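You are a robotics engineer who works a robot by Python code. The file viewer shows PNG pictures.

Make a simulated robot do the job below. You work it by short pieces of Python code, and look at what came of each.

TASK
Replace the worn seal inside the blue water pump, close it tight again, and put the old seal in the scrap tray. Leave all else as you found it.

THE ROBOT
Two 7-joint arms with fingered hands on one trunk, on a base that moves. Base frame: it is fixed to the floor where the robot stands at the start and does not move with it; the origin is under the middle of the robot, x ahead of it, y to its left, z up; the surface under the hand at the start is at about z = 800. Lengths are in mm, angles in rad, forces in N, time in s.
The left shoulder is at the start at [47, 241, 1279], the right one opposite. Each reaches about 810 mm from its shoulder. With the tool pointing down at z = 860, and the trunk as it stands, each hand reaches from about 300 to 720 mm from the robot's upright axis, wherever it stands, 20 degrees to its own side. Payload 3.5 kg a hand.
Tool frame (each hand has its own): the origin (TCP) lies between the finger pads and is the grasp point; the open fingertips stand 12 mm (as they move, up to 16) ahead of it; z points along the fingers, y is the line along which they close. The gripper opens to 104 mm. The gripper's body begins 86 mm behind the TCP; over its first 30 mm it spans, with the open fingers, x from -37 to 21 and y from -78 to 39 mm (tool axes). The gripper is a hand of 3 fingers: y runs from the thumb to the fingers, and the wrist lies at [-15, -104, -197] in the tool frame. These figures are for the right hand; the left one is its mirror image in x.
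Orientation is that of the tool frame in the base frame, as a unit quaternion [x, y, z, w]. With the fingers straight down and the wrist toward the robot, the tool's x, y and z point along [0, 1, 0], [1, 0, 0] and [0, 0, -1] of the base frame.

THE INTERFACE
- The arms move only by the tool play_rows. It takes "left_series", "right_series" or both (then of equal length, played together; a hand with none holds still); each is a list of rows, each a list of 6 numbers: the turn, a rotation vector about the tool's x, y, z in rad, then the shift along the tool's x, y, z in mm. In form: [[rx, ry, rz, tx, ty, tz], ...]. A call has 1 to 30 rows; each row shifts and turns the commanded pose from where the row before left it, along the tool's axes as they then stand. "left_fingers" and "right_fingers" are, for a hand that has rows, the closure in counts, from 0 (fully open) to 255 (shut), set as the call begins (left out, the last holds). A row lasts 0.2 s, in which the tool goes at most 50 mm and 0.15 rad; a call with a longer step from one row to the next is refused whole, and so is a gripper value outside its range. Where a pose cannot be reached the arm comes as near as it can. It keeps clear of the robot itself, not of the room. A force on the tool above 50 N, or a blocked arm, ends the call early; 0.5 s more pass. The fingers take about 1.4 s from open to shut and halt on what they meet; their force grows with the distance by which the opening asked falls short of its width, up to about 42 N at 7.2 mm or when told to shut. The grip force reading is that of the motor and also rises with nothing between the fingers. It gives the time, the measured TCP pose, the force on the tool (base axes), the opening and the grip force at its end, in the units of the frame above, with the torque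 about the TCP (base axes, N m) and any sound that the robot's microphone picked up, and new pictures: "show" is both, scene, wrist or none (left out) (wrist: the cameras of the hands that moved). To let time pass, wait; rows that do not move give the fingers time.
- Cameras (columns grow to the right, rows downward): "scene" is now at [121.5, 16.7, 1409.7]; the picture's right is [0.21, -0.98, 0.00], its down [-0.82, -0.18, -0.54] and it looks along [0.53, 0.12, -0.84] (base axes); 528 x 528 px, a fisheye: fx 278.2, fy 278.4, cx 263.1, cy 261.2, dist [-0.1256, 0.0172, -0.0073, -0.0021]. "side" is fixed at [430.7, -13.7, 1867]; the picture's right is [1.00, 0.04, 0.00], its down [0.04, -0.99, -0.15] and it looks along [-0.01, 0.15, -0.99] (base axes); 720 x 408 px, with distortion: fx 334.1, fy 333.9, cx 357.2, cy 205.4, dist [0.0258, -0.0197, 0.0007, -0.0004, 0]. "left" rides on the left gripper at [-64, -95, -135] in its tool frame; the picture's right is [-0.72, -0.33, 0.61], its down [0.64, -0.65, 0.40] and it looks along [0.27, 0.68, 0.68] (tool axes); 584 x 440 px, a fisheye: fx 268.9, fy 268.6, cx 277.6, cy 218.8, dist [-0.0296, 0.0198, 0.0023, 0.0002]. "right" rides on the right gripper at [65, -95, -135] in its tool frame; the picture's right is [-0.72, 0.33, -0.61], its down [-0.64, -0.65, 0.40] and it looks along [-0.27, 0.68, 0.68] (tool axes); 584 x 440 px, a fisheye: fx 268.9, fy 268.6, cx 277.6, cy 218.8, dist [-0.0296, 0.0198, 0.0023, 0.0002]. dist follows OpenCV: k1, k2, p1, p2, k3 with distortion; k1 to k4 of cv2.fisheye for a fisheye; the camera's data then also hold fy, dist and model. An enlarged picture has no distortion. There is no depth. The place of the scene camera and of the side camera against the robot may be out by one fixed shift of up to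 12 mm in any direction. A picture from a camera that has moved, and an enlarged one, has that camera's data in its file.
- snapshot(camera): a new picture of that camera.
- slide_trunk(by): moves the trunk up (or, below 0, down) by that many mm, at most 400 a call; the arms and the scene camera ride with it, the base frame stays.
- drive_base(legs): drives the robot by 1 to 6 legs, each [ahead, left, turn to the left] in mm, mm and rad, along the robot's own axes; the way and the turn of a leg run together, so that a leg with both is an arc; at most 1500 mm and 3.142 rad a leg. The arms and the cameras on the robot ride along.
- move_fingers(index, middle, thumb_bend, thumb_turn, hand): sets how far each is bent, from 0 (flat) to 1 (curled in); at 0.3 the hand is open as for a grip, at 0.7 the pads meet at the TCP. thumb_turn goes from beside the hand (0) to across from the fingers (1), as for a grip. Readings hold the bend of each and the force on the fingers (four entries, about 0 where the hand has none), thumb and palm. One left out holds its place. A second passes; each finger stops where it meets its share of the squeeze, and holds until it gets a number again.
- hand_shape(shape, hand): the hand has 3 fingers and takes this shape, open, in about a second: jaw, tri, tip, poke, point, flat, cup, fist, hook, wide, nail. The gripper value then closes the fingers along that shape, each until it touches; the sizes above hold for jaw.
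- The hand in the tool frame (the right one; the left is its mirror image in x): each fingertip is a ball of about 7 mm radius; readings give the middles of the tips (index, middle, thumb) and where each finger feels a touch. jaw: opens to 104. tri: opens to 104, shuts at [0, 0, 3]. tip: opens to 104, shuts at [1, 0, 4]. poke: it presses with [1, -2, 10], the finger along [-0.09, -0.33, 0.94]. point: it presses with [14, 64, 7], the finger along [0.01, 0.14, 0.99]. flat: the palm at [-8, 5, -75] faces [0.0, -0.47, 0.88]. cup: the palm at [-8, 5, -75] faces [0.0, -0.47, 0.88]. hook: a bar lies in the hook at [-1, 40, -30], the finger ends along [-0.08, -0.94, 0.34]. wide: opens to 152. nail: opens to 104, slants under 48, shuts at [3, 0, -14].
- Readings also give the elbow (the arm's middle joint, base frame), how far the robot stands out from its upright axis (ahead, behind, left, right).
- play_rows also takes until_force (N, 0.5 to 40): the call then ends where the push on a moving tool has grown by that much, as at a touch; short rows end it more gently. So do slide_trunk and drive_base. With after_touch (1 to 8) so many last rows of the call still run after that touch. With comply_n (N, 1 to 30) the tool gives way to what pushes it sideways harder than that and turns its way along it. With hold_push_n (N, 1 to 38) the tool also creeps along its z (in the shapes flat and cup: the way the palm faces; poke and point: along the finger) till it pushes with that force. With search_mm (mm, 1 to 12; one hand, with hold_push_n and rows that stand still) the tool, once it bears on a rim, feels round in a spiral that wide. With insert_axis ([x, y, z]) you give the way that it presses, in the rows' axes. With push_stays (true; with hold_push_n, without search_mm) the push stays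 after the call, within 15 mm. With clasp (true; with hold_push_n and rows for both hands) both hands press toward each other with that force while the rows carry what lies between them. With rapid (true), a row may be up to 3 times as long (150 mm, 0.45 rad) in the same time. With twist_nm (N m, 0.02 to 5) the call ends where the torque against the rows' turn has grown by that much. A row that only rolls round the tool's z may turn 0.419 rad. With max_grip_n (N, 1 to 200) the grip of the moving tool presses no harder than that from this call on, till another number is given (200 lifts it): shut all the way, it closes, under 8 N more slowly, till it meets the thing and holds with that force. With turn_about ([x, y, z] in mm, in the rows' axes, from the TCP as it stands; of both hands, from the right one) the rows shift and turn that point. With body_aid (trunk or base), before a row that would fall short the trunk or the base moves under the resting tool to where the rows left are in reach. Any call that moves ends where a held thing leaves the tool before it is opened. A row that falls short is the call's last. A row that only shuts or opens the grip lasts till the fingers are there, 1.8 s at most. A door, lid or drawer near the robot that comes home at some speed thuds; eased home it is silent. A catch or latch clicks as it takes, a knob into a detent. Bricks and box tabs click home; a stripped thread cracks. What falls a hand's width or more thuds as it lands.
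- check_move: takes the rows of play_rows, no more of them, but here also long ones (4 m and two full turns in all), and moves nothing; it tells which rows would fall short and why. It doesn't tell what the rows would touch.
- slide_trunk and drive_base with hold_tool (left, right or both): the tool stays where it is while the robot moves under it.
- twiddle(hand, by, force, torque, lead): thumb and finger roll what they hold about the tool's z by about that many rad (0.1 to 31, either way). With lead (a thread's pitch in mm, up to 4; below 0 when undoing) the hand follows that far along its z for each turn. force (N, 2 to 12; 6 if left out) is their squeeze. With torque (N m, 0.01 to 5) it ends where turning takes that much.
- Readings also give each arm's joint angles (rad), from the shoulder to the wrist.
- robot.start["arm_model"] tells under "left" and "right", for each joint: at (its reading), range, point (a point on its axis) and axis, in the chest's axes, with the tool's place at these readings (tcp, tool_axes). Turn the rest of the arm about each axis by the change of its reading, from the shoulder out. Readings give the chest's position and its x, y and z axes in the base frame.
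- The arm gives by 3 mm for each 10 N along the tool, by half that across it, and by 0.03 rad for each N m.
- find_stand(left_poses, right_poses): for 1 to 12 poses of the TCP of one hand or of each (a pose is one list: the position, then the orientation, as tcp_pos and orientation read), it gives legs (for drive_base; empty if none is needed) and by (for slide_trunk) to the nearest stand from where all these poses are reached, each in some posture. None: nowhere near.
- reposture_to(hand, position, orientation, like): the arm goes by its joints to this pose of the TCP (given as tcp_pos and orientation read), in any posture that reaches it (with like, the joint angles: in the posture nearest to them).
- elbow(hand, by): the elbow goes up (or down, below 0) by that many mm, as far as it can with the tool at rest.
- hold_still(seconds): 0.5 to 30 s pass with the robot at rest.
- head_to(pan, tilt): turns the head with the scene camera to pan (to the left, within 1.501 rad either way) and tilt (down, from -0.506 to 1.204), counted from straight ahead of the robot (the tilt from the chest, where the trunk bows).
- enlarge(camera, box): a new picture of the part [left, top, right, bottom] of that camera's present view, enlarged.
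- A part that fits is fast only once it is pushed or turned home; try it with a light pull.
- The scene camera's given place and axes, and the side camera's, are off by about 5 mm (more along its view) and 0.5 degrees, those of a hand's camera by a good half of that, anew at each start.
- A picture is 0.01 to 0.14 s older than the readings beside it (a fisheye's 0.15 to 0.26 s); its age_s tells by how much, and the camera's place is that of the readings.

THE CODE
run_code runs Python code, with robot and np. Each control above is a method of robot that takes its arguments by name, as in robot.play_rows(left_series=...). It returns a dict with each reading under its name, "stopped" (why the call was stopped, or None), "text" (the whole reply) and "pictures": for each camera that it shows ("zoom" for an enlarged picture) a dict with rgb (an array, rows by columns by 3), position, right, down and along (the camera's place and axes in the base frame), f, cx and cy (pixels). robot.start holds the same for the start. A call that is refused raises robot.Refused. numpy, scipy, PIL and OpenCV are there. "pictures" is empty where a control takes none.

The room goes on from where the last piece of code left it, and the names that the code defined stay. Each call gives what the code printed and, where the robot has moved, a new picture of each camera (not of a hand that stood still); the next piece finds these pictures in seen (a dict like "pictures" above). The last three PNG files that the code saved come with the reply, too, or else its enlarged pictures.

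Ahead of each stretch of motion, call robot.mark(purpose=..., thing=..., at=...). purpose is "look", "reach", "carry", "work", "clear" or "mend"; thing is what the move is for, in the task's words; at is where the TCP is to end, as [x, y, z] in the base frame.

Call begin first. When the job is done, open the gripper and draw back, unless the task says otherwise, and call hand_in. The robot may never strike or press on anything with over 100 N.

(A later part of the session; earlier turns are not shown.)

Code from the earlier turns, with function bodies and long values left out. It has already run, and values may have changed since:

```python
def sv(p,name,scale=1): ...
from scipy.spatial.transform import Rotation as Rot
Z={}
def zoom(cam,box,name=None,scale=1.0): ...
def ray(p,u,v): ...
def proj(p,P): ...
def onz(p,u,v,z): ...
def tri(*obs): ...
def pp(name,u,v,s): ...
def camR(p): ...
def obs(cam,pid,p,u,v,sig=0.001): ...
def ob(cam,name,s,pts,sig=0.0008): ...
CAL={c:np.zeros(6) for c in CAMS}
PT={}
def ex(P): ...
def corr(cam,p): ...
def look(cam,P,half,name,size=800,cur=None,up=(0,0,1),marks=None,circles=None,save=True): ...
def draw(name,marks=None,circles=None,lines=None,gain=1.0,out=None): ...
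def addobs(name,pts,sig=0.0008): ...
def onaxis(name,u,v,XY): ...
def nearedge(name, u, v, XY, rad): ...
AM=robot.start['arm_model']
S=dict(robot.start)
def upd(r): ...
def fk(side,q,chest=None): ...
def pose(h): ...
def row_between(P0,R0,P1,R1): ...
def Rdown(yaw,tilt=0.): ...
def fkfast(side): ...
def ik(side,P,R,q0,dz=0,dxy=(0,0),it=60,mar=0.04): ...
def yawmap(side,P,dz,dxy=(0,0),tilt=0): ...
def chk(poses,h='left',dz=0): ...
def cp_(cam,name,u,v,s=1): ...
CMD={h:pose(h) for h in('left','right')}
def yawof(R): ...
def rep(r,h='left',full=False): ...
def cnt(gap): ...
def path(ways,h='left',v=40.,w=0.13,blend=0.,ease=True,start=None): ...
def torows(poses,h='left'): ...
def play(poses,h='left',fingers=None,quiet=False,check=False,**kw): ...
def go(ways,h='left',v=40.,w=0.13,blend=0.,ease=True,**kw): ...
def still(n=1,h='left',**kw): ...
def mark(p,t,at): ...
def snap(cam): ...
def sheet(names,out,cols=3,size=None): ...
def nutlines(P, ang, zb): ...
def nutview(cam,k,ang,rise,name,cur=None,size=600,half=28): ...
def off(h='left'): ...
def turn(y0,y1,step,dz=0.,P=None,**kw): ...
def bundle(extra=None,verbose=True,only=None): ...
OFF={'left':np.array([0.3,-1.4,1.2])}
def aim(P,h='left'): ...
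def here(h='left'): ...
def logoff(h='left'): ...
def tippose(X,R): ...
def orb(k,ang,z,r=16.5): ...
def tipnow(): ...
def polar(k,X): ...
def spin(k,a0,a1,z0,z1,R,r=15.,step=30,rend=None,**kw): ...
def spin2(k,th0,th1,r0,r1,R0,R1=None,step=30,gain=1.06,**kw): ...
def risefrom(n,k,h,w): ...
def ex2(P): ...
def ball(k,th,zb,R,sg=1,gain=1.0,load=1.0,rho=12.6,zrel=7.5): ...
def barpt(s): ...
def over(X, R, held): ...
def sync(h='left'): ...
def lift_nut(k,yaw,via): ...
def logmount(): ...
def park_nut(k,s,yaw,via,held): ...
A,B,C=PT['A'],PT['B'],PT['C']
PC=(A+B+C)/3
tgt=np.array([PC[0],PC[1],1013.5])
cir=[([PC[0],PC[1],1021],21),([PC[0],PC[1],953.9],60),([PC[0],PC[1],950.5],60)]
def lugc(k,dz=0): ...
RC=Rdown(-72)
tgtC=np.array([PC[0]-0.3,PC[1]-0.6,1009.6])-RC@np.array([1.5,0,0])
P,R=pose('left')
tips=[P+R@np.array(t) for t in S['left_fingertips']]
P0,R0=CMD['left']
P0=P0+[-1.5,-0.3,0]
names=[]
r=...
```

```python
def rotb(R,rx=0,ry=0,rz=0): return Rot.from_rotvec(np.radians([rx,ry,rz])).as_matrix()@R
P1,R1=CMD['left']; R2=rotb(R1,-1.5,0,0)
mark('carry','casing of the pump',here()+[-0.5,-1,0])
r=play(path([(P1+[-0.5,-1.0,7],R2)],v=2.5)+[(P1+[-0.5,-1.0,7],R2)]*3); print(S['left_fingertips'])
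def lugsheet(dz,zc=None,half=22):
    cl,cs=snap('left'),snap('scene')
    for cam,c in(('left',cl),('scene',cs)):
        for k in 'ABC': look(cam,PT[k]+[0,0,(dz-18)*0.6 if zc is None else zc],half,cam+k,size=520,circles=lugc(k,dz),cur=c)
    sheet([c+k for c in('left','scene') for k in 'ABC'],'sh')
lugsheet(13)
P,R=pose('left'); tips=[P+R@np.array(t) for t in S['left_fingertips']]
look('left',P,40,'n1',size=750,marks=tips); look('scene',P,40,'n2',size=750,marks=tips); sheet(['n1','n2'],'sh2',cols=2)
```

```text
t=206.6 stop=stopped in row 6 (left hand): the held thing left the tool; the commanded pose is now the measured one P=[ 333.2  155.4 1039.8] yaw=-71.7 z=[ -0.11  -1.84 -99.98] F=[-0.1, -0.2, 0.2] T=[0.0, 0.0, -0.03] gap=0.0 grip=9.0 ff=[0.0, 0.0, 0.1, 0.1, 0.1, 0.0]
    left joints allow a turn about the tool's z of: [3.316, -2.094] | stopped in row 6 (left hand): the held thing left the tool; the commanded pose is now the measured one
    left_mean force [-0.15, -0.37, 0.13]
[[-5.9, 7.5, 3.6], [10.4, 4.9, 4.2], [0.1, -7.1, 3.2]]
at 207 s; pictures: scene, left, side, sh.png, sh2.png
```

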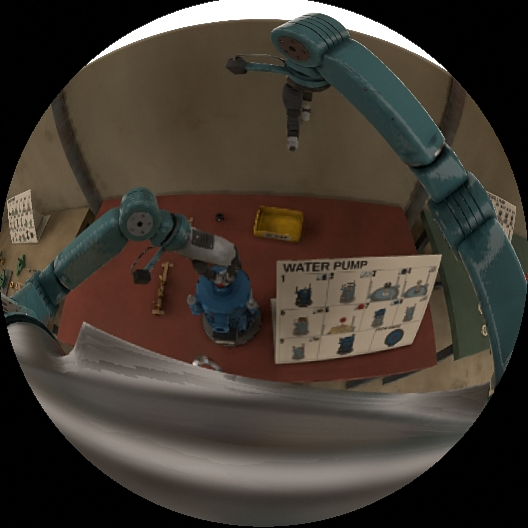

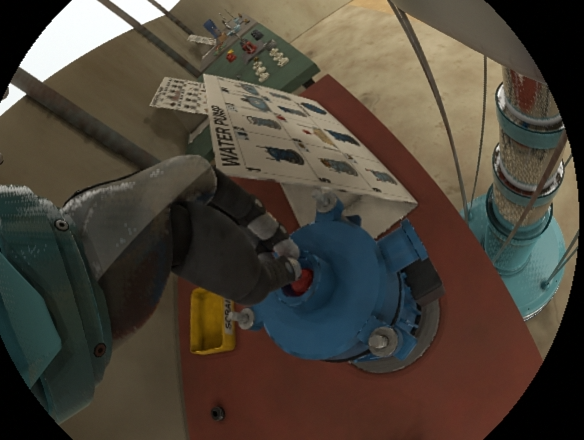

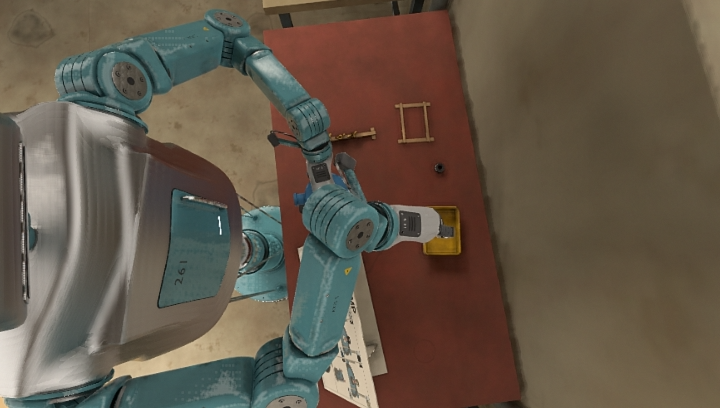

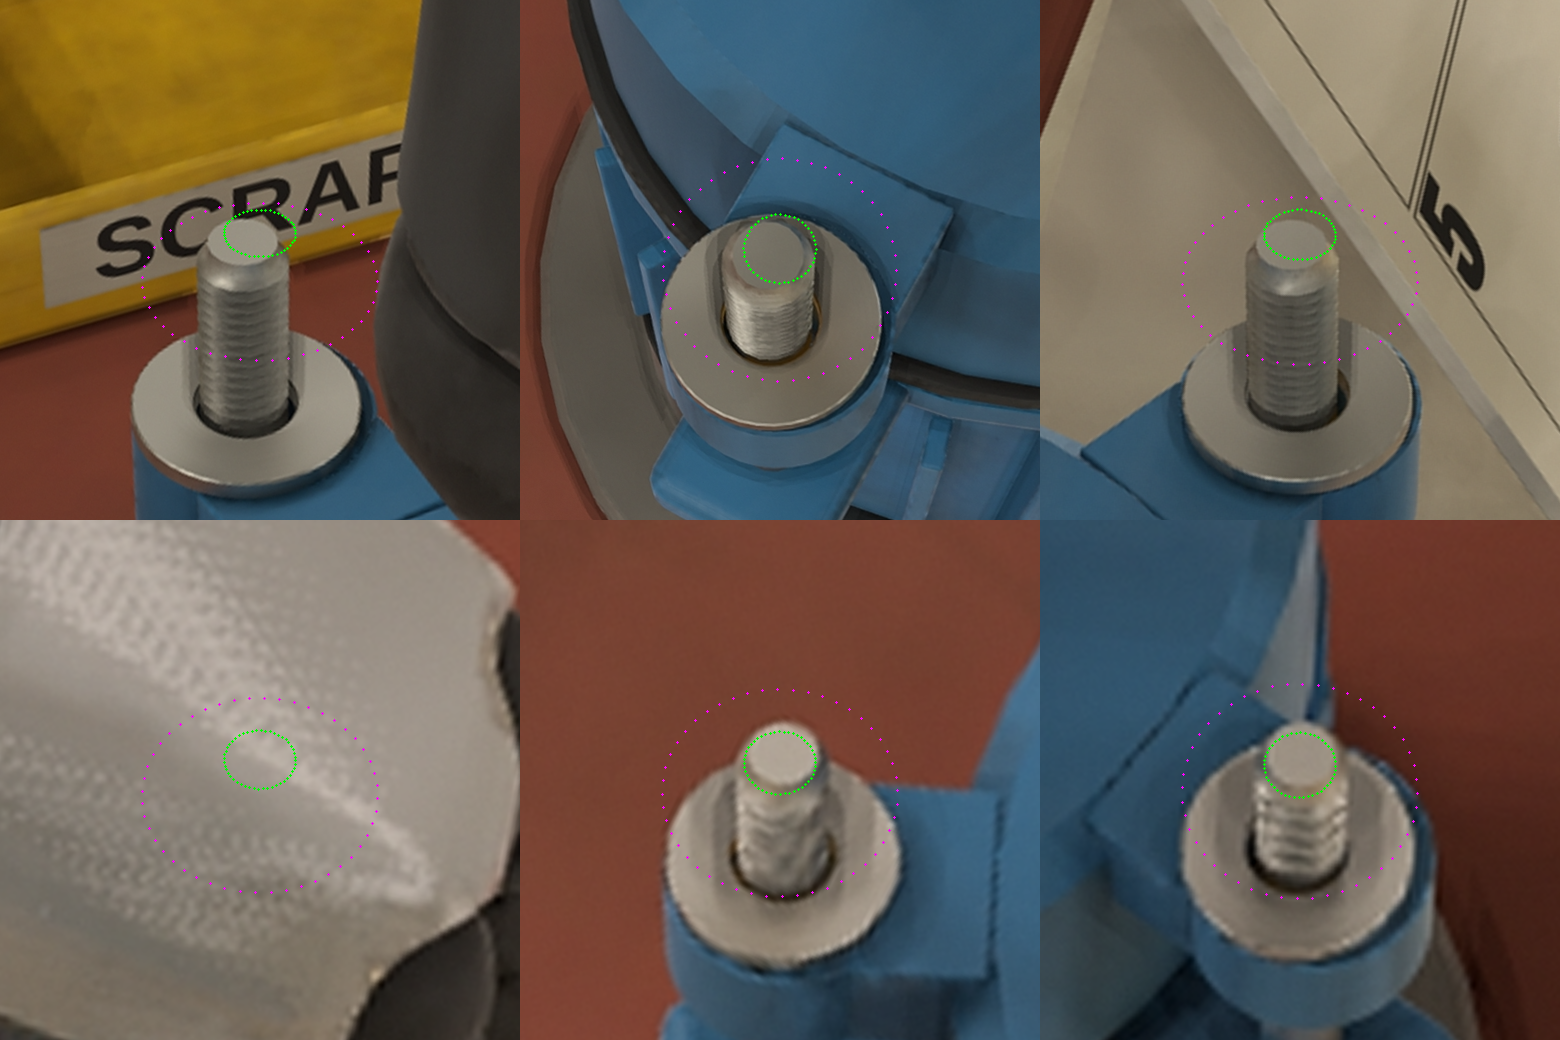

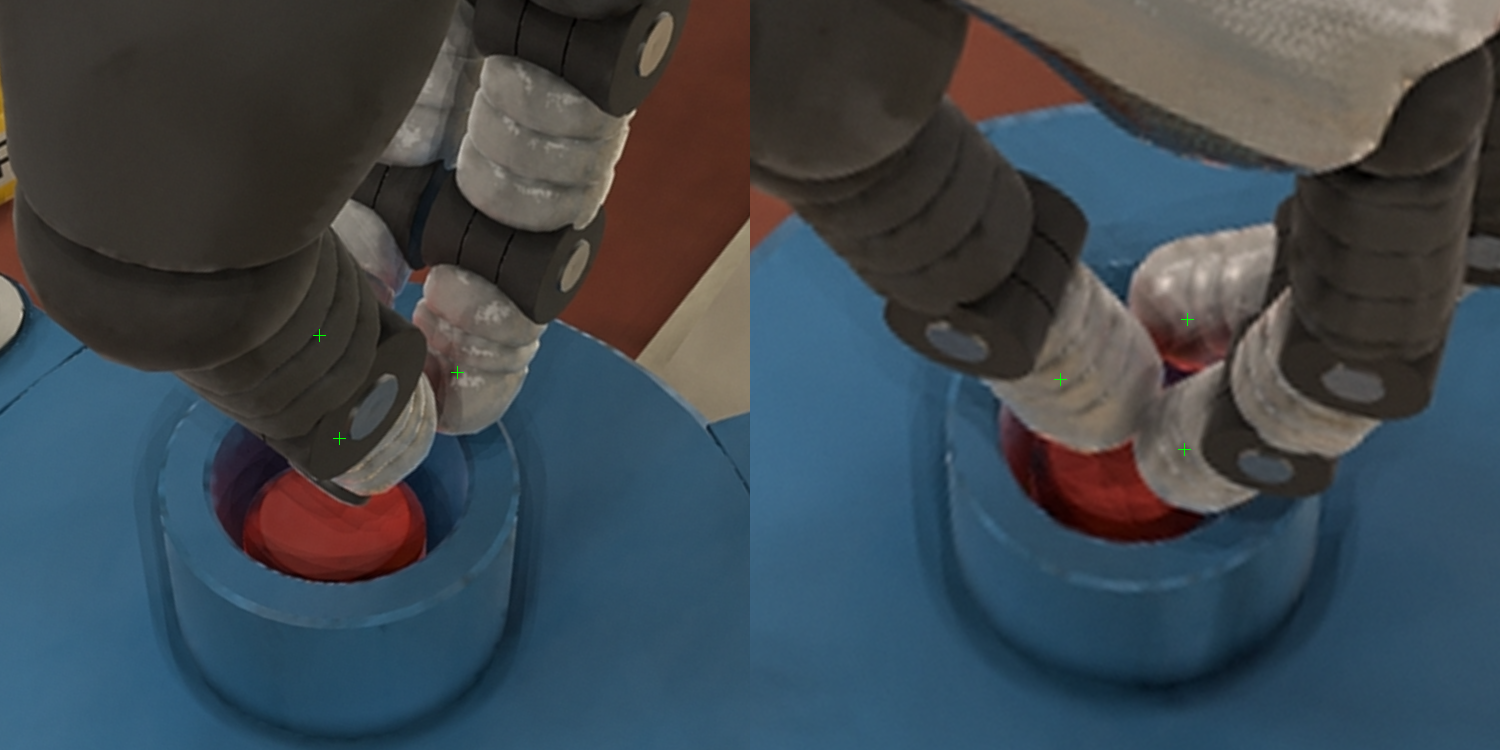

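```python
uA=(A-PC)*[1,1,0]; uA/=np.linalg.norm(uA); vA=np.array([-uA[1],uA[0],0]); YAW0=np.degrees(np.arctan2(uA[1],uA[0])); print(YAW0,np.linalg.norm((A-PC)[:2]))
# outlet sizes from the level view taken earlier
def onplane(name,u,v,P0,n):
    o,d=ray(Z[name],u,v); return o+d*((P0-o)@n)/(d@n)
for nm,(u,v) in(('pipe top',(745,275)),('pipe bot',(745,380)),('flange top in',(790,265)),('flange top out',(810,263)),('flange bot',(795,391)),('box top',(760,533)),('box out',(800,560))):
    X=onplane('lP',u,v,PC,vA); print(nm,round(float((X-PC)@uA),1),round(X[2]-4,1))
def chest_at(dz):
    z=1280.6+dz; t=dz/109.4
    x=27.8-17.9*t; pit=0.0753-0.048*t
    return np.array([x,0,z]),Rot.from_euler('y',pit).as_matrix()
def ik2(side,P,R,q0,basep,dz,it=60,mar=0.05):
    cp,cR=chest_at(dz); Rz=Rot.from_euler('z',basep[2],degrees=True).as_matrix()
    keep=(S['chest position'],S['chest axes'])
    S['chest position']=Rz@cp+[basep[0],basep[1],0]; S['chest axes']=(Rz@cR).T
    try: return ik(side,P,R,q0,it=it,mar=mar)
    finally: S['chest position'],S['chest axes']=keep
def grips(Q,zb,psi):
    u=np.array([np.cos(np.radians(psi)),np.sin(np.radians(psi)),0]); Q=np.array([Q[0],Q[1],zb])
    return (Q+u*69.5+[0,0,26],Rdown(psi-90)),(Q-u*75+[0,0,12.5],Rdown(psi+90))
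qL0=[0.37,0.66,-0.51,2.0,0.9,-1.26,-0.17]; qR0=[0.37,0.66,-0.51,2.0,0.9,-1.26,-0.17]
def both(Q,zb,psi,bp,dz):
    L,Rr=grips(Q,zb,psi)
    return round(ik2('left',*L,qL0,bp,dz)[1]),round(ik2('right',*Rr,qR0,bp,dz)[1])
for bp in[(0,200,0),(0,260,0),(-20,260,10),(0,200,15),(-40,300,0),(-30,320,10)]:
    for dz in(0,50,110):
        print(bp,dz,'pump',both(PC,954,YAW0,bp,dz),both(PC,1030,YAW0,bp,dz),'park',both((330,530),797,YAW0,bp,dz),both((300,520),797,YAW0+10,bp,dz),both((270,520),797,YAW0+20,bp,dz),'mid',both((320,380),1030,YAW0,bp,dz))
```

```text
9.37765372417804 73.57845772729084
pipe top -69.9 989.2
pipe bot -71.0 959.8
flange top in -82.1 991.9
flange top out -87.5 992.4
flange bot -85.1 956.8
box top -77.0 915.4
box out -88.7 907.7
(0, 200, 0) 0 pump (0, 0) (0, 0) park (0, 332) (0, 484) (0, 987) mid (0, 0)
(0, 200, 0) 50 pump (0, 0) (0, 0) park (0, 363) (0, 350) (0, 319) mid (0, 0)
(0, 200, 0) 110 pump (0, 0) (0, 0) park (0, 185) (0, 782) (0, 373) mid (0, 0)
(0, 260, 0) 0 pump (0, 0) (0, 0) park (0, 8) (0, 0) (0, 0) mid (0, 0)
(0, 260, 0) 50 pump (0, 0) (0, 0) park (0, 213) (0, 13) (0, 0) mid (0, 0)
(0, 260, 0) 110 pump (0, 0) (0, 0) park (0, 905) (0, 1016) (0, 381) mid (0, 0)
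(-20, 260, 10) 0 pump (0, 0) (0, 20) park (0, 0) (0, 0) (0, 0) mid (0, 0)
(-20, 260, 10) 50 pump (0, 0) (0, 0) park (0, 0) (0, 0) (0, 0) mid (0, 0)
(-20, 260, 10) 110 pump (0, 0) (0, 0) park (3, 410) (0, 56) (0, 2) mid (0, 0)
(0, 200, 15) 0 pump (0, 22) (0, 53) park (0, 0) (0, 0) (0, 0) mid (0, 0)
(0, 200, 15) 50 pump (0, 0) (0, 27) park (0, 75) (0, 0) (0, 0) mid (0, 0)
(0, 200, 15) 110 pump (0, 0) (0, 0) park (1494, 395) (0, 215) (0, 80) mid (0, 0)
(-40, 300, 0) 0 pump (0, 0) (0, 0) park (0, 0) (0, 0) (0, 0) mid (0, 0)
(-40, 300, 0) 50 pump (0, 0) (0, 0) park (0, 0) (0, 0) (0, 0) mid (0, 0)
(-40, 300, 0) 110 pump (0, 0) (0, 0) park (0, 442) (0, 114) (0, 95) mid (0, 0)
(-30, 320, 10) 0 pump (0, 0) (0, 5) park (0, 0) (0, 0) (0, 0) mid (0, 0)
(-30, 320, 10) 50 pump (0, 0) (0, 0) park (0, 0) (0, 0) (0, 0) mid (0, 0)
(-30, 320, 10) 110 pump (69, 0) (0, 0) park (0, 0) (0, 0) (0, 0) mid (0, 0)
at 207 s; pictures: none, as the robot has not moved
```

```python
import inspect
from PIL import Image
sc=snap('scene'); sd=snap('side')
Image.fromarray(np.asarray(sc['rgb']).astype(np.uint8)).resize((1056,1056),Image.BICUBIC).save('sc.png')
Image.fromarray(np.asarray(sd['rgb']).astype(np.uint8)).resize((1440,816),Image.BICUBIC).save('sd.png')
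print(CAL)
```

```text
{'scene': array([-0.01,  0.01,  0.  , -8.62,  4.4 , -0.57]), 'side': array([ 0.  ,  0.  , -0.  , -8.76, -8.18, -3.72]), 'left': array([ 0.  ,  0.  , -0.  ,  0.18,  2.76, -5.25]), 'right': array([-0.  ,  0.  , -0.01,  5.08,  1.09,  0.78])}
at 207 s; pictures: sc.png, sd.png
```

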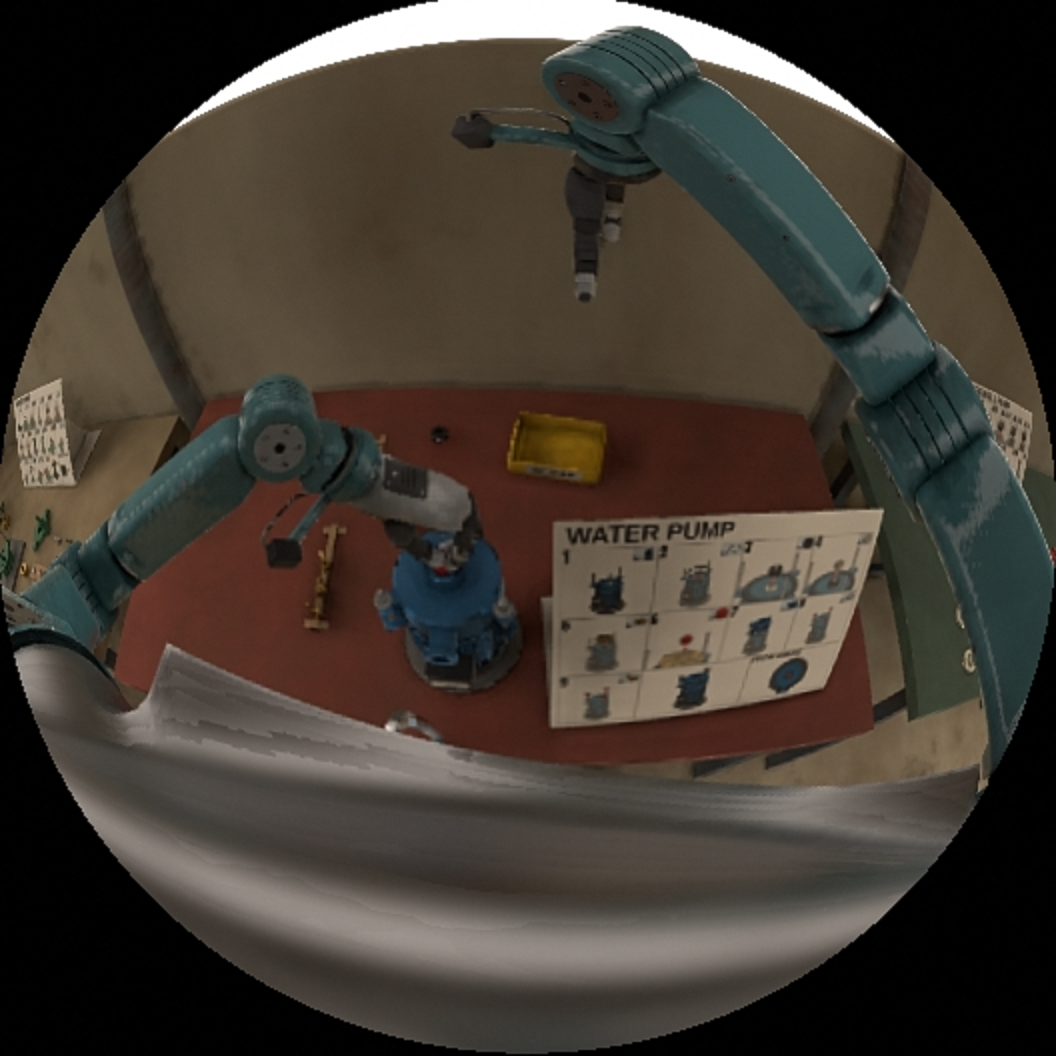

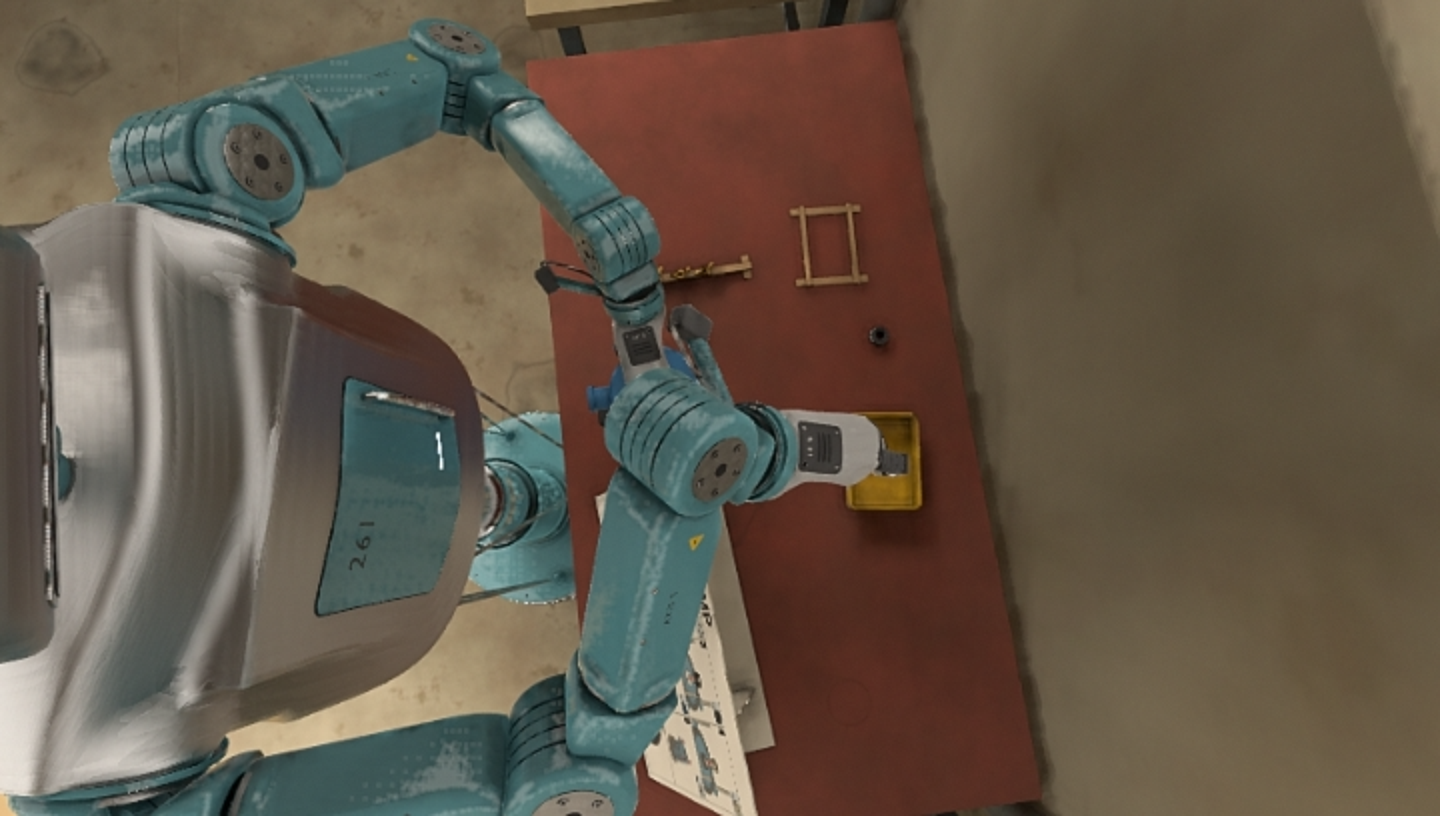

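```python
def grips(Q,zb,psi,rl=69.5,rr=71.5,hl=26,hr=13.5):
    u=np.array([np.cos(np.radians(psi)),np.sin(np.radians(psi)),0]); Q=np.array([Q[0],Q[1],zb])
    return (Q+u*rl+[0,0,hl],Rdown(psi-90)),(Q-u*rr+[0,0,hr],Rdown(psi+90))
def p7(PR): return [float(x) for x in PR[0]]+[float(x) for x in Rot.from_matrix(PR[1]).as_quat()]
for park,psi in (((300,520),9.4),((330,530),9.4),((330,530),25),((330,530),40),((260,500),25),((505,290),9.4),((505,290),45)):
    keys=[(PC,953.9,9.4),(PC,1040,9.4),(park,1000,psi),(park,797,psi)]
    G=[grips(*k) for k in keys]
    r=robot.find_stand(left_poses=[p7(g[0]) for g in G],right_poses=[p7(g[1]) for g in G])
    print(park,psi,r['text'].split('\n')[0][:300])
print(qL0,qR0)
for s in('left','right'): print(np.array(AM[s]['range']).T)
```

```text
(300, 520) 9.4 legs: [[-150.0, 375.0, 0.0], [0.0, 0.0, -0.262]]
(330, 530) 9.4 legs: [[-150.0, 375.0, 0.0], [0.0, 0.0, -0.262]]
(330, 530) 25 legs: [[-150.0, 375.0, 0.0], [0.0, 0.0, -0.262]]
(330, 530) 40 legs: None
(260, 500) 25 legs: [[0.0, 225.0, 0.0]]
(505, 290) 9.4 legs: [[0.0, 150.0, 0.0]]
(505, 290) 45 legs: [[0.0, 150.0, 0.0]]
[0.37, 0.66, -0.51, 2.0, 0.9, -1.26, -0.17] [0.37, 0.66, -0.51, 2.0, 0.9, -1.26, -0.17]
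[[-1.15 -0.4  -2.57  0.03 -2.86 -2.01 -3.  ]
 [ 2.97  2.57  2.57  2.51  2.86  2.01  3.  ]]
[[-1.15 -0.4  -2.57  0.03 -2.86 -2.01 -3.  ]
 [ 2.97  2.57  2.57  2.51  2.86  2.01  3.  ]]
at 207 s; pictures: scene, side
```

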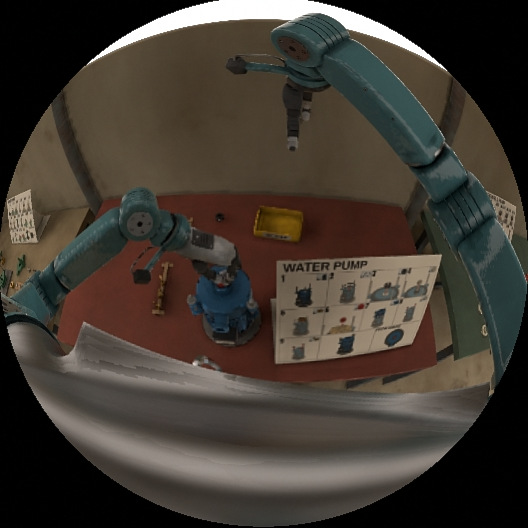

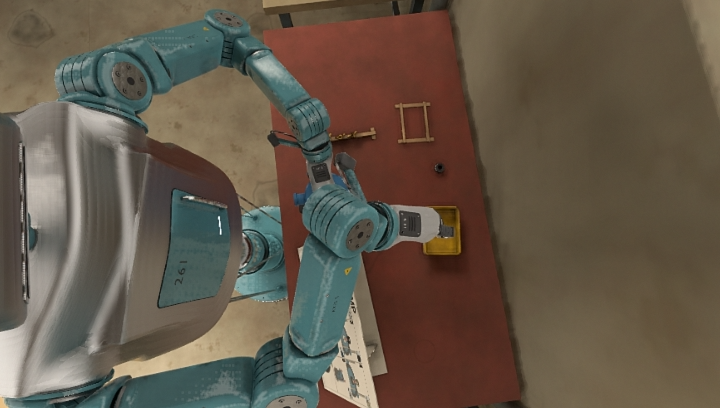

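```python
def fs(park,psi,zb=797):
    keys=[(PC,953.9,9.4),(PC,1040,9.4),(park,1000,psi),(park,zb,psi)]
    G=[grips(*k) for k in keys]
    r=robot.find_stand(left_poses=[p7(g[0]) for g in G],right_poses=[p7(g[1]) for g in G])
    return r
r=fs((330,530),9.4); print(r['text'][:400]); print([k for k in r if k not in S])
for park,zb in (((598,448),809),((450,520),797),((400,520),797),((330,510),797),((270,490),797),((240,320),797),((540,290),797)):
    for psi in(-10,9.4,30,50):
        r=fs(park,psi,zb); print(park,psi,r.get('legs'),r.get('by'))
```

```text
legs: [[-150.0, 375.0, 0.0], [0.0, 0.0, -0.262]]
by: -400.0
['legs', 'by']
(598, 448) -10 None None
(598, 448) 9.4 None None
(598, 448) 30 None None
(598, 448) 50 None None
(450, 520) -10 None None
(450, 520) 9.4 None None
(450, 520) 30 None None
(450, 520) 50 None None
(400, 520) -10 None None
(400, 520) 9.4 [[-150.0, 300.0, 0.0]] -300.0
(400, 520) 30 None None
(400, 520) 50 None None
(330, 510) -10 [[-150.0, 375.0, 0.0], [0.0, 0.0, -0.262]] -400.0
(330, 510) 9.4 [[-150.0, 375.0, 0.0], [0.0, 0.0, -0.262]] -400.0
(330, 510) 30 [[0.0, 375.0, 0.0]] 0.0
(330, 510) 50 None None
(270, 490) -10 [[-150.0, 225.0, 0.0]] -400.0
(270, 490) 9.4 [[0.0, 225.0, 0.0]] -100.0
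(270, 490) 30 [[0.0, 225.0, 0.0]] -100.0
(270, 490) 50 [[0.0, 375.0, 0.0]] 0.0
(240, 320) -10 [[-150.0, 225.0, 0.0], [0.0, 0.0, -0.262]] -200.0
(240, 320) 9.4 [[-75.0, 75.0, 0.0]] -200.0
(240, 320) 30 [[-75.0, 75.0, 0.0]] -200.0
(240, 320) 50 [[-75.0, 75.0, 0.0]] -200.0
(540, 290) -10 [[0.0, 150.0, 0.0], [0.0, 0.0, -0.262]] -300.0
(540, 290) 9.4 [[0.0, 150.0, 0.0]] -300.0
(540, 290) 30 [[0.0, 150.0, 0.0]] -300.0
(540, 290) 50 None None
at 207 s; pictures: scene, side
```

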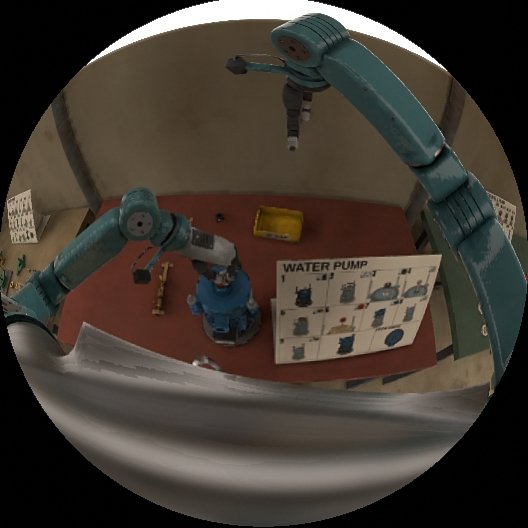

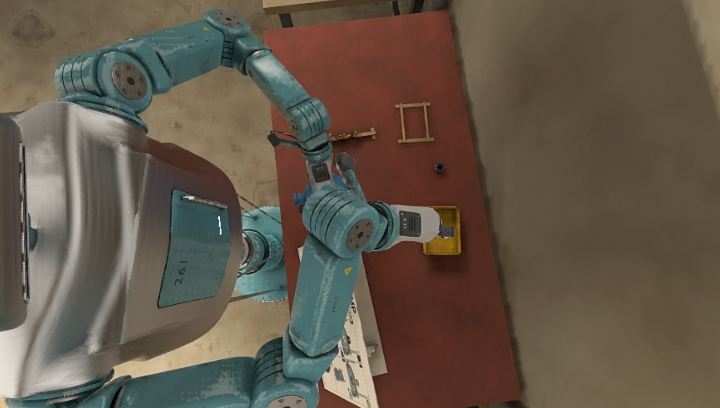

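```python
def tochest(PR,bp,dz):
    cp,cR=chest_at(dz); Rz=Rot.from_euler('z',bp[2],degrees=True).as_matrix(); cp=Rz@cp+[bp[0],bp[1],0]; cR=Rz@cR
    c0,R0=np.array(S['chest position']),np.array(S['chest axes']).T
    W=R0@cR.T
    return W@(np.array(PR[0])-cp)+c0,W@PR[1]
def rowsfrom(st,poses):
    P0,R0=st; rows=[]
    for P1,R1 in poses: rows.append([float(x) for x in row_between(P0,R0,P1,R1)]); P0,R0=np.array(P1,float),R1
    return rows
def chk2(L,Rr,bp=None,dz=None):
    a={}
    for h,X in(('left',L),('right',Rr)):
        if X is None: continue
        if bp is not None: X=[tochest(x,bp,dz) for x in X]
        a[h+'_series']=rowsfrom(pose(h),X)
    t=robot.check_move(**a)['text']
    return ' | '.join(l for l in t.split('\n') if l.strip() and not l.startswith(('time_s','left_','right_','trunk travel','robot x','stands out','chest ','head pan',"left joints","right joints",'arm_model')))
def carrykeys(park,psi,zb=797):
    park=np.array(park,float); P0=np.array(PC[:2])
    return [(PC,1060,9.4),(PC,953.9,9.4),(PC,1040,9.4),((P0+park)/2,1040,(9.4+psi)/2),(park,960,psi),(park,zb,psi)]
for bp,dz,park,psi in (((-40,300,0),50,(300,520),9.4),((-40,300,0),0,(300,520),9.4),((0,225,0),10,(270,490),9.4),((-20,280,0),20,(290,500),20),((0,340,0),60,(320,505),20)):
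    G=[grips(*k) for k in carrykeys(park,psi)]
    print(bp,dz,park,psi); 
    print('  L',chk2([g[0] for g in G],None,bp,dz)[:400])
    print('  R',chk2(None,[g[1] for g in G],bp,dz)[:400])
```

```text
(-40, 300, 0) 50 (300, 520) 9.4
  L left hand would fall short: row 1, 2, 3, 4, 5 (row 1: the arm would meet the other arm; short by 107.0 mm and 0.052 rad; another posture of the arm reaches the last pose; with body_aid the robot looks for a place from which the rows are in reach) | left fingertips at the last pose, as now bent (base frame): [[408.0, 224.0, 888.0], [424.0, 229.0, 888.0], [411.0, 239.0, 889.0]]
  R right hand would fall short: row 6 (row 6: the arm would meet the other arm; short by 114.0 mm and 0.0 rad; the last pose is in reach with the trunk moved by -100.0 mm; with body_aid the robot looks for a place from which the rows are in reach) | right fingertips at the last pose, as now bent (base frame): [[258.0, 265.0, 872.0], [275.0, 269.0, 871.0], [283.0, 151.0, 873.0]]
(-40, 300, 0) 0 (300, 520) 9.4
  L left hand would fall short: row 1, 2, 3, 4, 5, 6 (row 1: the arm would meet the other arm; short by 75.0 mm and 0.035 rad; another posture of the arm reaches the last pose; with body_aid the robot looks for a place from which the rows are in reach) | left fingertips at the last pose, as now bent (base frame): [[408.0, 224.0, 946.0], [424.0, 228.0, 947.0], [412.0, 239.0, 947.0]]
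  R right hand would fall short: row 6 (row 6: the arm would meet the other arm; short by 55.0 mm and 0.0 rad; the last pose is in reach with the trunk moved by -50.0 mm; with body_aid the robot looks for a place from which the rows are in reach) | right fingertips at the last pose, as now bent (base frame): [[259.0, 265.0, 927.0], [276.0, 269.0, 927.0], [284.0, 151.0, 929.0]]
(0, 225, 0) 10 (270, 490) 9.4
  L left hand would fall short: row 1 (row 1: the arm would meet the other arm; short by 4.0 mm and 0.0 rad; another posture of the arm reaches the last pose; with body_aid the robot looks for a place from which the rows are in reach) | left fingertips at the last pose, as now bent (base frame): [[338.0, 269.0, 932.0], [355.0, 274.0, 932.0], [342.0, 284.0, 933.0]]
  R right hand would fall short: row 4, 5, 6 (row 4: the arm would meet the robot's body; short by 28.0 mm and 0.0 rad; another posture of the arm reaches the last pose; with body_aid the robot looks for a place from which the rows are in reach) | right fingertips at the last pose, as now bent (base frame): [[189.0, 310.0, 913.0], [206.0, 314.0, 913.0], [214.0, 196.0, 915.0]]
(-20, 280, 0) 20 (290, 500) 20
  L left hand would fall short: row 1 (row 1: the arm would meet the other arm; short by 15.0 mm and 0.0 rad; another posture of the arm reaches the last pose; with body_aid the robot looks for a place from which the rows are in reach) | left fingertips at the last pose, as now bent (base frame): [[376.0, 236.0, 922.0], [392.0, 243.0, 922.0], [377.0, 251.0, 923.0]]
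  R right hand would fall short: row 6 (row 6: the arm would meet the other arm; short by 50.0 mm and 0.0 rad; the last pose is in reach with the trunk moved by -50.0 mm; with body_aid the robot looks for a place from which the rows are in reach) | right fingertips at the last pose, as now bent (base frame): [[222.0, 249.0, 904.0], [238.0, 255.0, 903.0], [268.0, 141.0, 906.0]]
(0, 340, 0) 60 (320, 505) 20
  L left hand would fall short: row 1 (row 1: the arm would meet the other arm; short by 11.0 mm and 0.0 rad; another posture of the arm reaches the last pose; with body_aid the robot looks for a place from which the rows are in reach) | left fingertips at the last pose, as now bent (base frame): [[385.0, 181.0, 876.0], [401.0, 188.0, 876.0], [386.0, 196.0, 877.0]]
  R every row is in reach | right fingertips at the last pose, as now bent (base frame): [[231.0, 194.0, 860.0], [247.0, 201.0, 860.0], [277.0, 86.0, 862.0]]
at 207 s; pictures: scene, side
```

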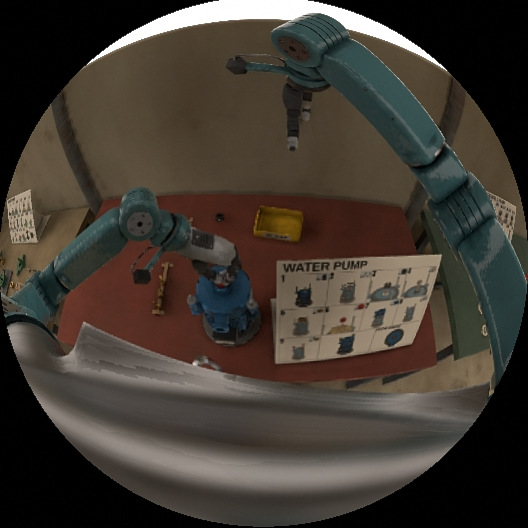

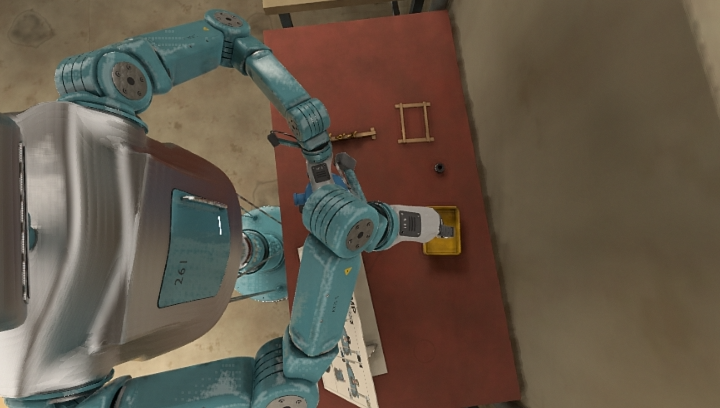

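```python
def chkboth(bp,dz,park,psi,zb=797):
    G=[grips(*k) for k in carrykeys(park,psi,zb)]
    L=[tochest(g[0],bp,dz) for g in G]; Rr=[tochest(g[1],bp,dz) for g in G]
    pl=pose('left'); L=[(pl[0]+[0,0,30],pl[1])]+L; Rr=[Rr[0]]+Rr
    t=chk2(L,Rr)
    return ' | '.join(x for x in t.split(' | ') if 'fingertips' not in x)
for bp,dz,park,psi in (((-40,300,0),50,(300,520),9.4),((-40,300,0),0,(300,520),9.4),((-20,280,0),20,(290,500),20),((0,340,0),60,(320,505),20),((-20,330,0),40,(310,505),9.4),((-20,330,0),40,(310,505),20),((-20,330,0),0,(310,505),9.4)):
    print(bp,dz,park,psi,chkboth(bp,dz,park,psi)[:600])
```

```text
(-40, 300, 0) 50 (300, 520) 9.4 every row is in reach
(-40, 300, 0) 0 (300, 520) 9.4 every row is in reach
(-20, 280, 0) 20 (290, 500) 20 every row is in reach
(0, 340, 0) 60 (320, 505) 20 every row is in reach
(-20, 330, 0) 40 (310, 505) 9.4 every row is in reach
(-20, 330, 0) 40 (310, 505) 20 every row is in reach
(-20, 330, 0) 0 (310, 505) 9.4 every row is in reach
at 207 s; pictures: scene, side
```

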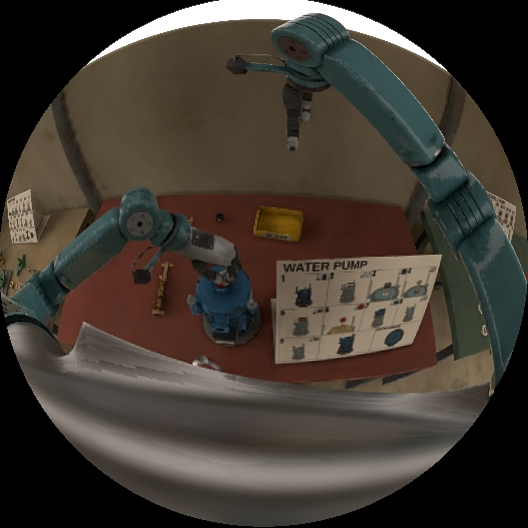

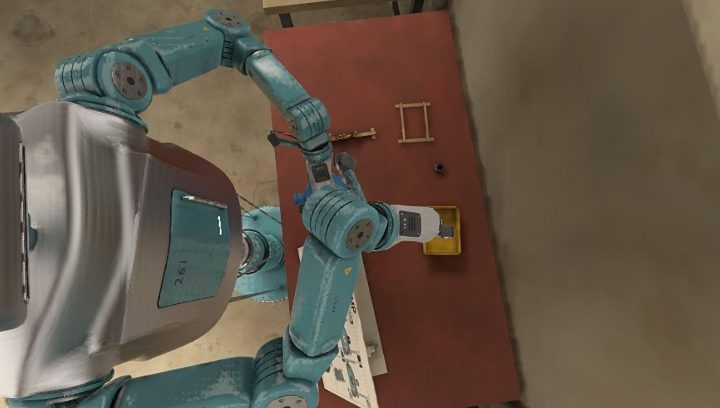

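```python
OFF['right']=np.zeros(3); sync('right')
def resample(poses,st,n):
    Ps=np.array([st[0]]+[p[0] for p in poses]); Rs=Rot.from_matrix([st[1]]+[p[1] for p in poses])
    from scipy.spatial.transform import Slerp
    t=np.arange(len(Ps)); sl=Slerp(t,Rs); x=np.arange(1,n+1)*(len(Ps)-1)/n; x[-1]=t[-1]
    return [(np.array([np.interp(v,t,Ps[:,i]) for i in range(3)]),sl(v).as_matrix()) for v in x]
def play2(L,Rr,lf=None,rf=None,check=True,quiet=False,**kw):
    n=max(len(L),len(Rr))
    if len(L)<n: L=resample(L,CMD['left'],n)
    if len(Rr)<n: Rr=resample(Rr,CMD['right'],n)
    for i in range(0,n,30):
        a={'left_series':torows(L[i:i+30],'left'),'right_series':torows(Rr[i:i+30],'right')}
        if check:
            t=robot.check_move(**a)['text'].split('\n')[0]
            if 'every row is in reach' not in t: raise RuntimeError(t)
        if i==0:
            if lf is not None: a['left_fingers']=int(lf)
            if rf is not None: a['right_fingers']=int(rf)
        r=upd(robot.play_rows(**a,**kw))
        if r.get('stopped') or any(k in kw for k in('hold_push_n','comply_n')) or 'short' in r['text']:
            sync('left'); sync('right')
            if r.get('stopped'): break
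        else:
            CMD['left']=(np.array(L[i:i+30][-1][0],float),L[i:i+30][-1][1]); CMD['right']=(np.array(Rr[i:i+30][-1][0],float),Rr[i:i+30][-1][1])
    if not quiet: rep2(r)
    return r
def rep2(r):
    print('t',S['time_s'],'stop',r.get('stopped'))
    for h in('left','right'):
        P,R=pose(h)
        print(f" {h[0]}: P={P} d={P-CMD[h][0]} yaw={yawof(R):.1f} z={R[:2,2]*100} F={S[h+'_ft_force']} T={S[h+'_ft_torque']} gap={S[h+'_finger_gap']} grip={S[h+'_finger_force']} ff={S[h+'_finger forces']} elbow={S[h+'_elbow']}")
        if h+'_touch' in r: print('    touch',r[h+'_touch'],'tips',r[h+'_fingertips'])
    known=('time_s','left_','right_','trunk travel','robot x','stands out','chest ','head pan','left joints','right joints')
    ex_=[l for l in r['text'].split('\n') if l.strip() and not l.startswith(known)]
    if ex_: print('   ',' | '.join(ex_))
BP=(-10,330,0); DZ=50
print(chkboth(BP,DZ,(315,505),15))
GL,GR=grips(PC,953.9,9.4)
TL=np.array([GL[0][0],GL[0][1],1075.]); TR=np.array([GR[0][0]+8.5,GR[0][1]-331,1150.])
L=path([(CMD['left'][0]+[0,0,25],CMD['left'][1]),(TL,GL[1])],'left',v=25,blend=20)
Rr=path([(TR,GR[1])],'right',v=45,w=0.14)
print(len(L),len(Rr))
mark('reach','pump casing (far lug and outlet)',TL)
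r=play2(L,Rr,lf=0)
for h in('left','right'): r=upd(robot.hand_shape(shape='tip',hand=h))
rep2(r); print(S['right_joint angles'],S['chest position'])
```

```text
every row is in reach
6 15
t 210.2 stop None
 l: P=[ 405.   169.1 1075.5] d=[-0.61  0.56  0.5 ] yaw=-80.6 z=[0.4  0.03] F=[0.3, -0.3, -0.1] T=[-0.01, 0.04, 0.0] gap=101.6 grip=0.1 ff=[0.1, 0.0, 0.0, 0.0, 0.0, 0.0] elbow=[181.6, 433.4, 1211.0]
 r: P=[ 275.  -185.4 1149.4] d=[-0.01  0.09 -0.6 ] yaw=99.4 z=[0. 0.] F=[-0.6, -0.6, -0.2] T=[0.0, 0.01, 0.01] gap=103.4 grip=0.1 ff=[0.1, 0.0, 0.0, 0.0, 0.1, 0.1] elbow=[140.9, -508.8, 1300.5]
t 212.1 stop None
 l: P=[ 404.8  169.  1075.6] d=[-0.81  0.46  0.6 ] yaw=-80.5 z=[0.4  0.03] F=[0.5, 0.2, 0.0] T=[0.01, 0.02, -0.02] gap=103.9 grip=0.0 ff=[0.0, 0.0, 0.0, 0.0, 0.0, 0.1] elbow=[181.6, 433.4, 1211.0]
 r: P=[ 274.9 -185.4 1149.5] d=[-0.11  0.09 -0.5 ] yaw=99.4 z=[-0.02  0.2 ] F=[0.0, -0.2, 0.5] T=[0.01, -0.01, -0.02] gap=102.8 grip=0.1 ff=[0.1, 0.0, 0.0, 0.0, 0.0, 0.0] elbow=[145.7, -509.1, 1301.7]
[0.803, 1.155, -0.834, 2.325, 1.763, -1.262, -0.728] [10.6, -0.1, 1386.8]
at 212 s; pictures: scene, right, left, side
```

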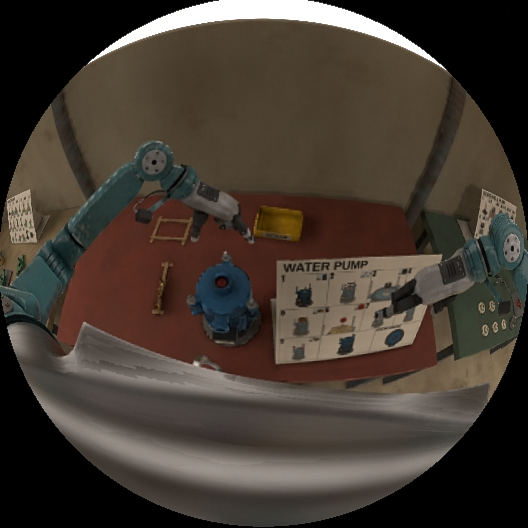

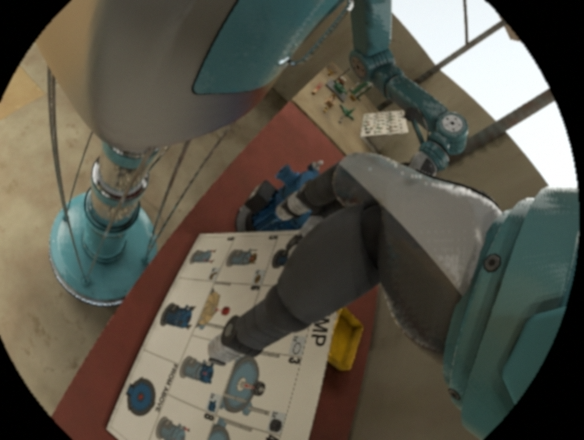

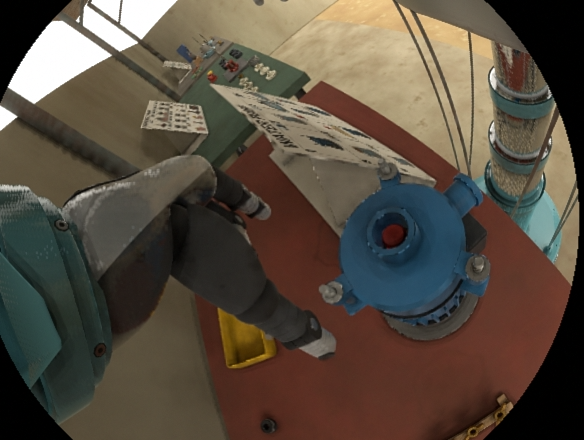

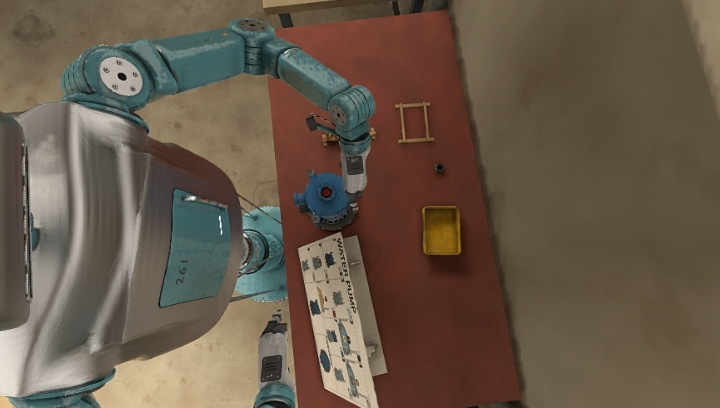

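```python
studs=[np.array(PT[k]) for k in 'ABC']
look('left',[PC[0],PC[1],990],110,'pre',size=900,marks=studs)
pre_pose=pose('left')
mark('reach','pump casing (stand for a two-hand lift)',TL)
r=upd(robot.drive_base(legs=[[-8.5,331,0]],hold_tool='left')); rep2(r); print(S['robot x, y, heading'])
if not r.get('stopped'):
    r=upd(robot.slide_trunk(by=-55,hold_tool='left')); rep2(r); print(S['chest position'])
look('left',[PC[0],PC[1],990],110,'post',size=900,marks=studs)
```

```text
t 219.3 stop None
 l: P=[ 404.9  162.7 1075. ] d=[-0.71 -5.84  0.  ] yaw=-80.7 z=[0.4  0.03] F=[0.2, -0.8, -0.5] T=[0.01, -0.01, 0.01] gap=103.9 grip=0.0 ff=[0.0, 0.0, 0.0, 0.0, 0.0, 0.0] elbow=[261.3, 502.3, 1214.1]
 r: P=[ 267.4  140.5 1148.8] d=[ -7.61 325.99  -1.2 ] yaw=99.2 z=[-0.02  0.2 ] F=[0.4, 0.4, -0.3] T=[-0.04, -0.01, 0.0] gap=103.6 grip=0.1 ff=[0.0, 0.0, 0.0, 0.1, 0.1, 0.0] elbow=[132.3, -183.4, 1301.6]
[-6.5, 326.9, -0.002]
t 220.8 stop None
 l: P=[ 406.3  163.1 1075.9] d=[ 0.69 -5.44  0.9 ] yaw=-80.7 z=[ 0.41 -0.17] F=[0.3, -0.3, -0.2] T=[0.0, 0.02, -0.01] gap=103.9 grip=0.0 ff=[0.1, 0.0, 0.1, 0.0, 0.0, 0.1] elbow=[282.0, 499.7, 1173.5]
 r: P=[ 267.2  142.4 1094.2] d=[ -7.81 327.89 -55.8 ] yaw=99.2 z=[0.18 0.22] F=[0.4, 0.1, 0.4] T=[0.02, 0.0, 0.0] gap=103.6 grip=0.0 ff=[0.0, 0.0, 0.0, 0.0, 0.0, 0.0] elbow=[136.3, -176.5, 1223.0]
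[9.4, 326.0, 1332.8]
at 221 s; pictures: scene, right, left, side, pre.png, post.png
```

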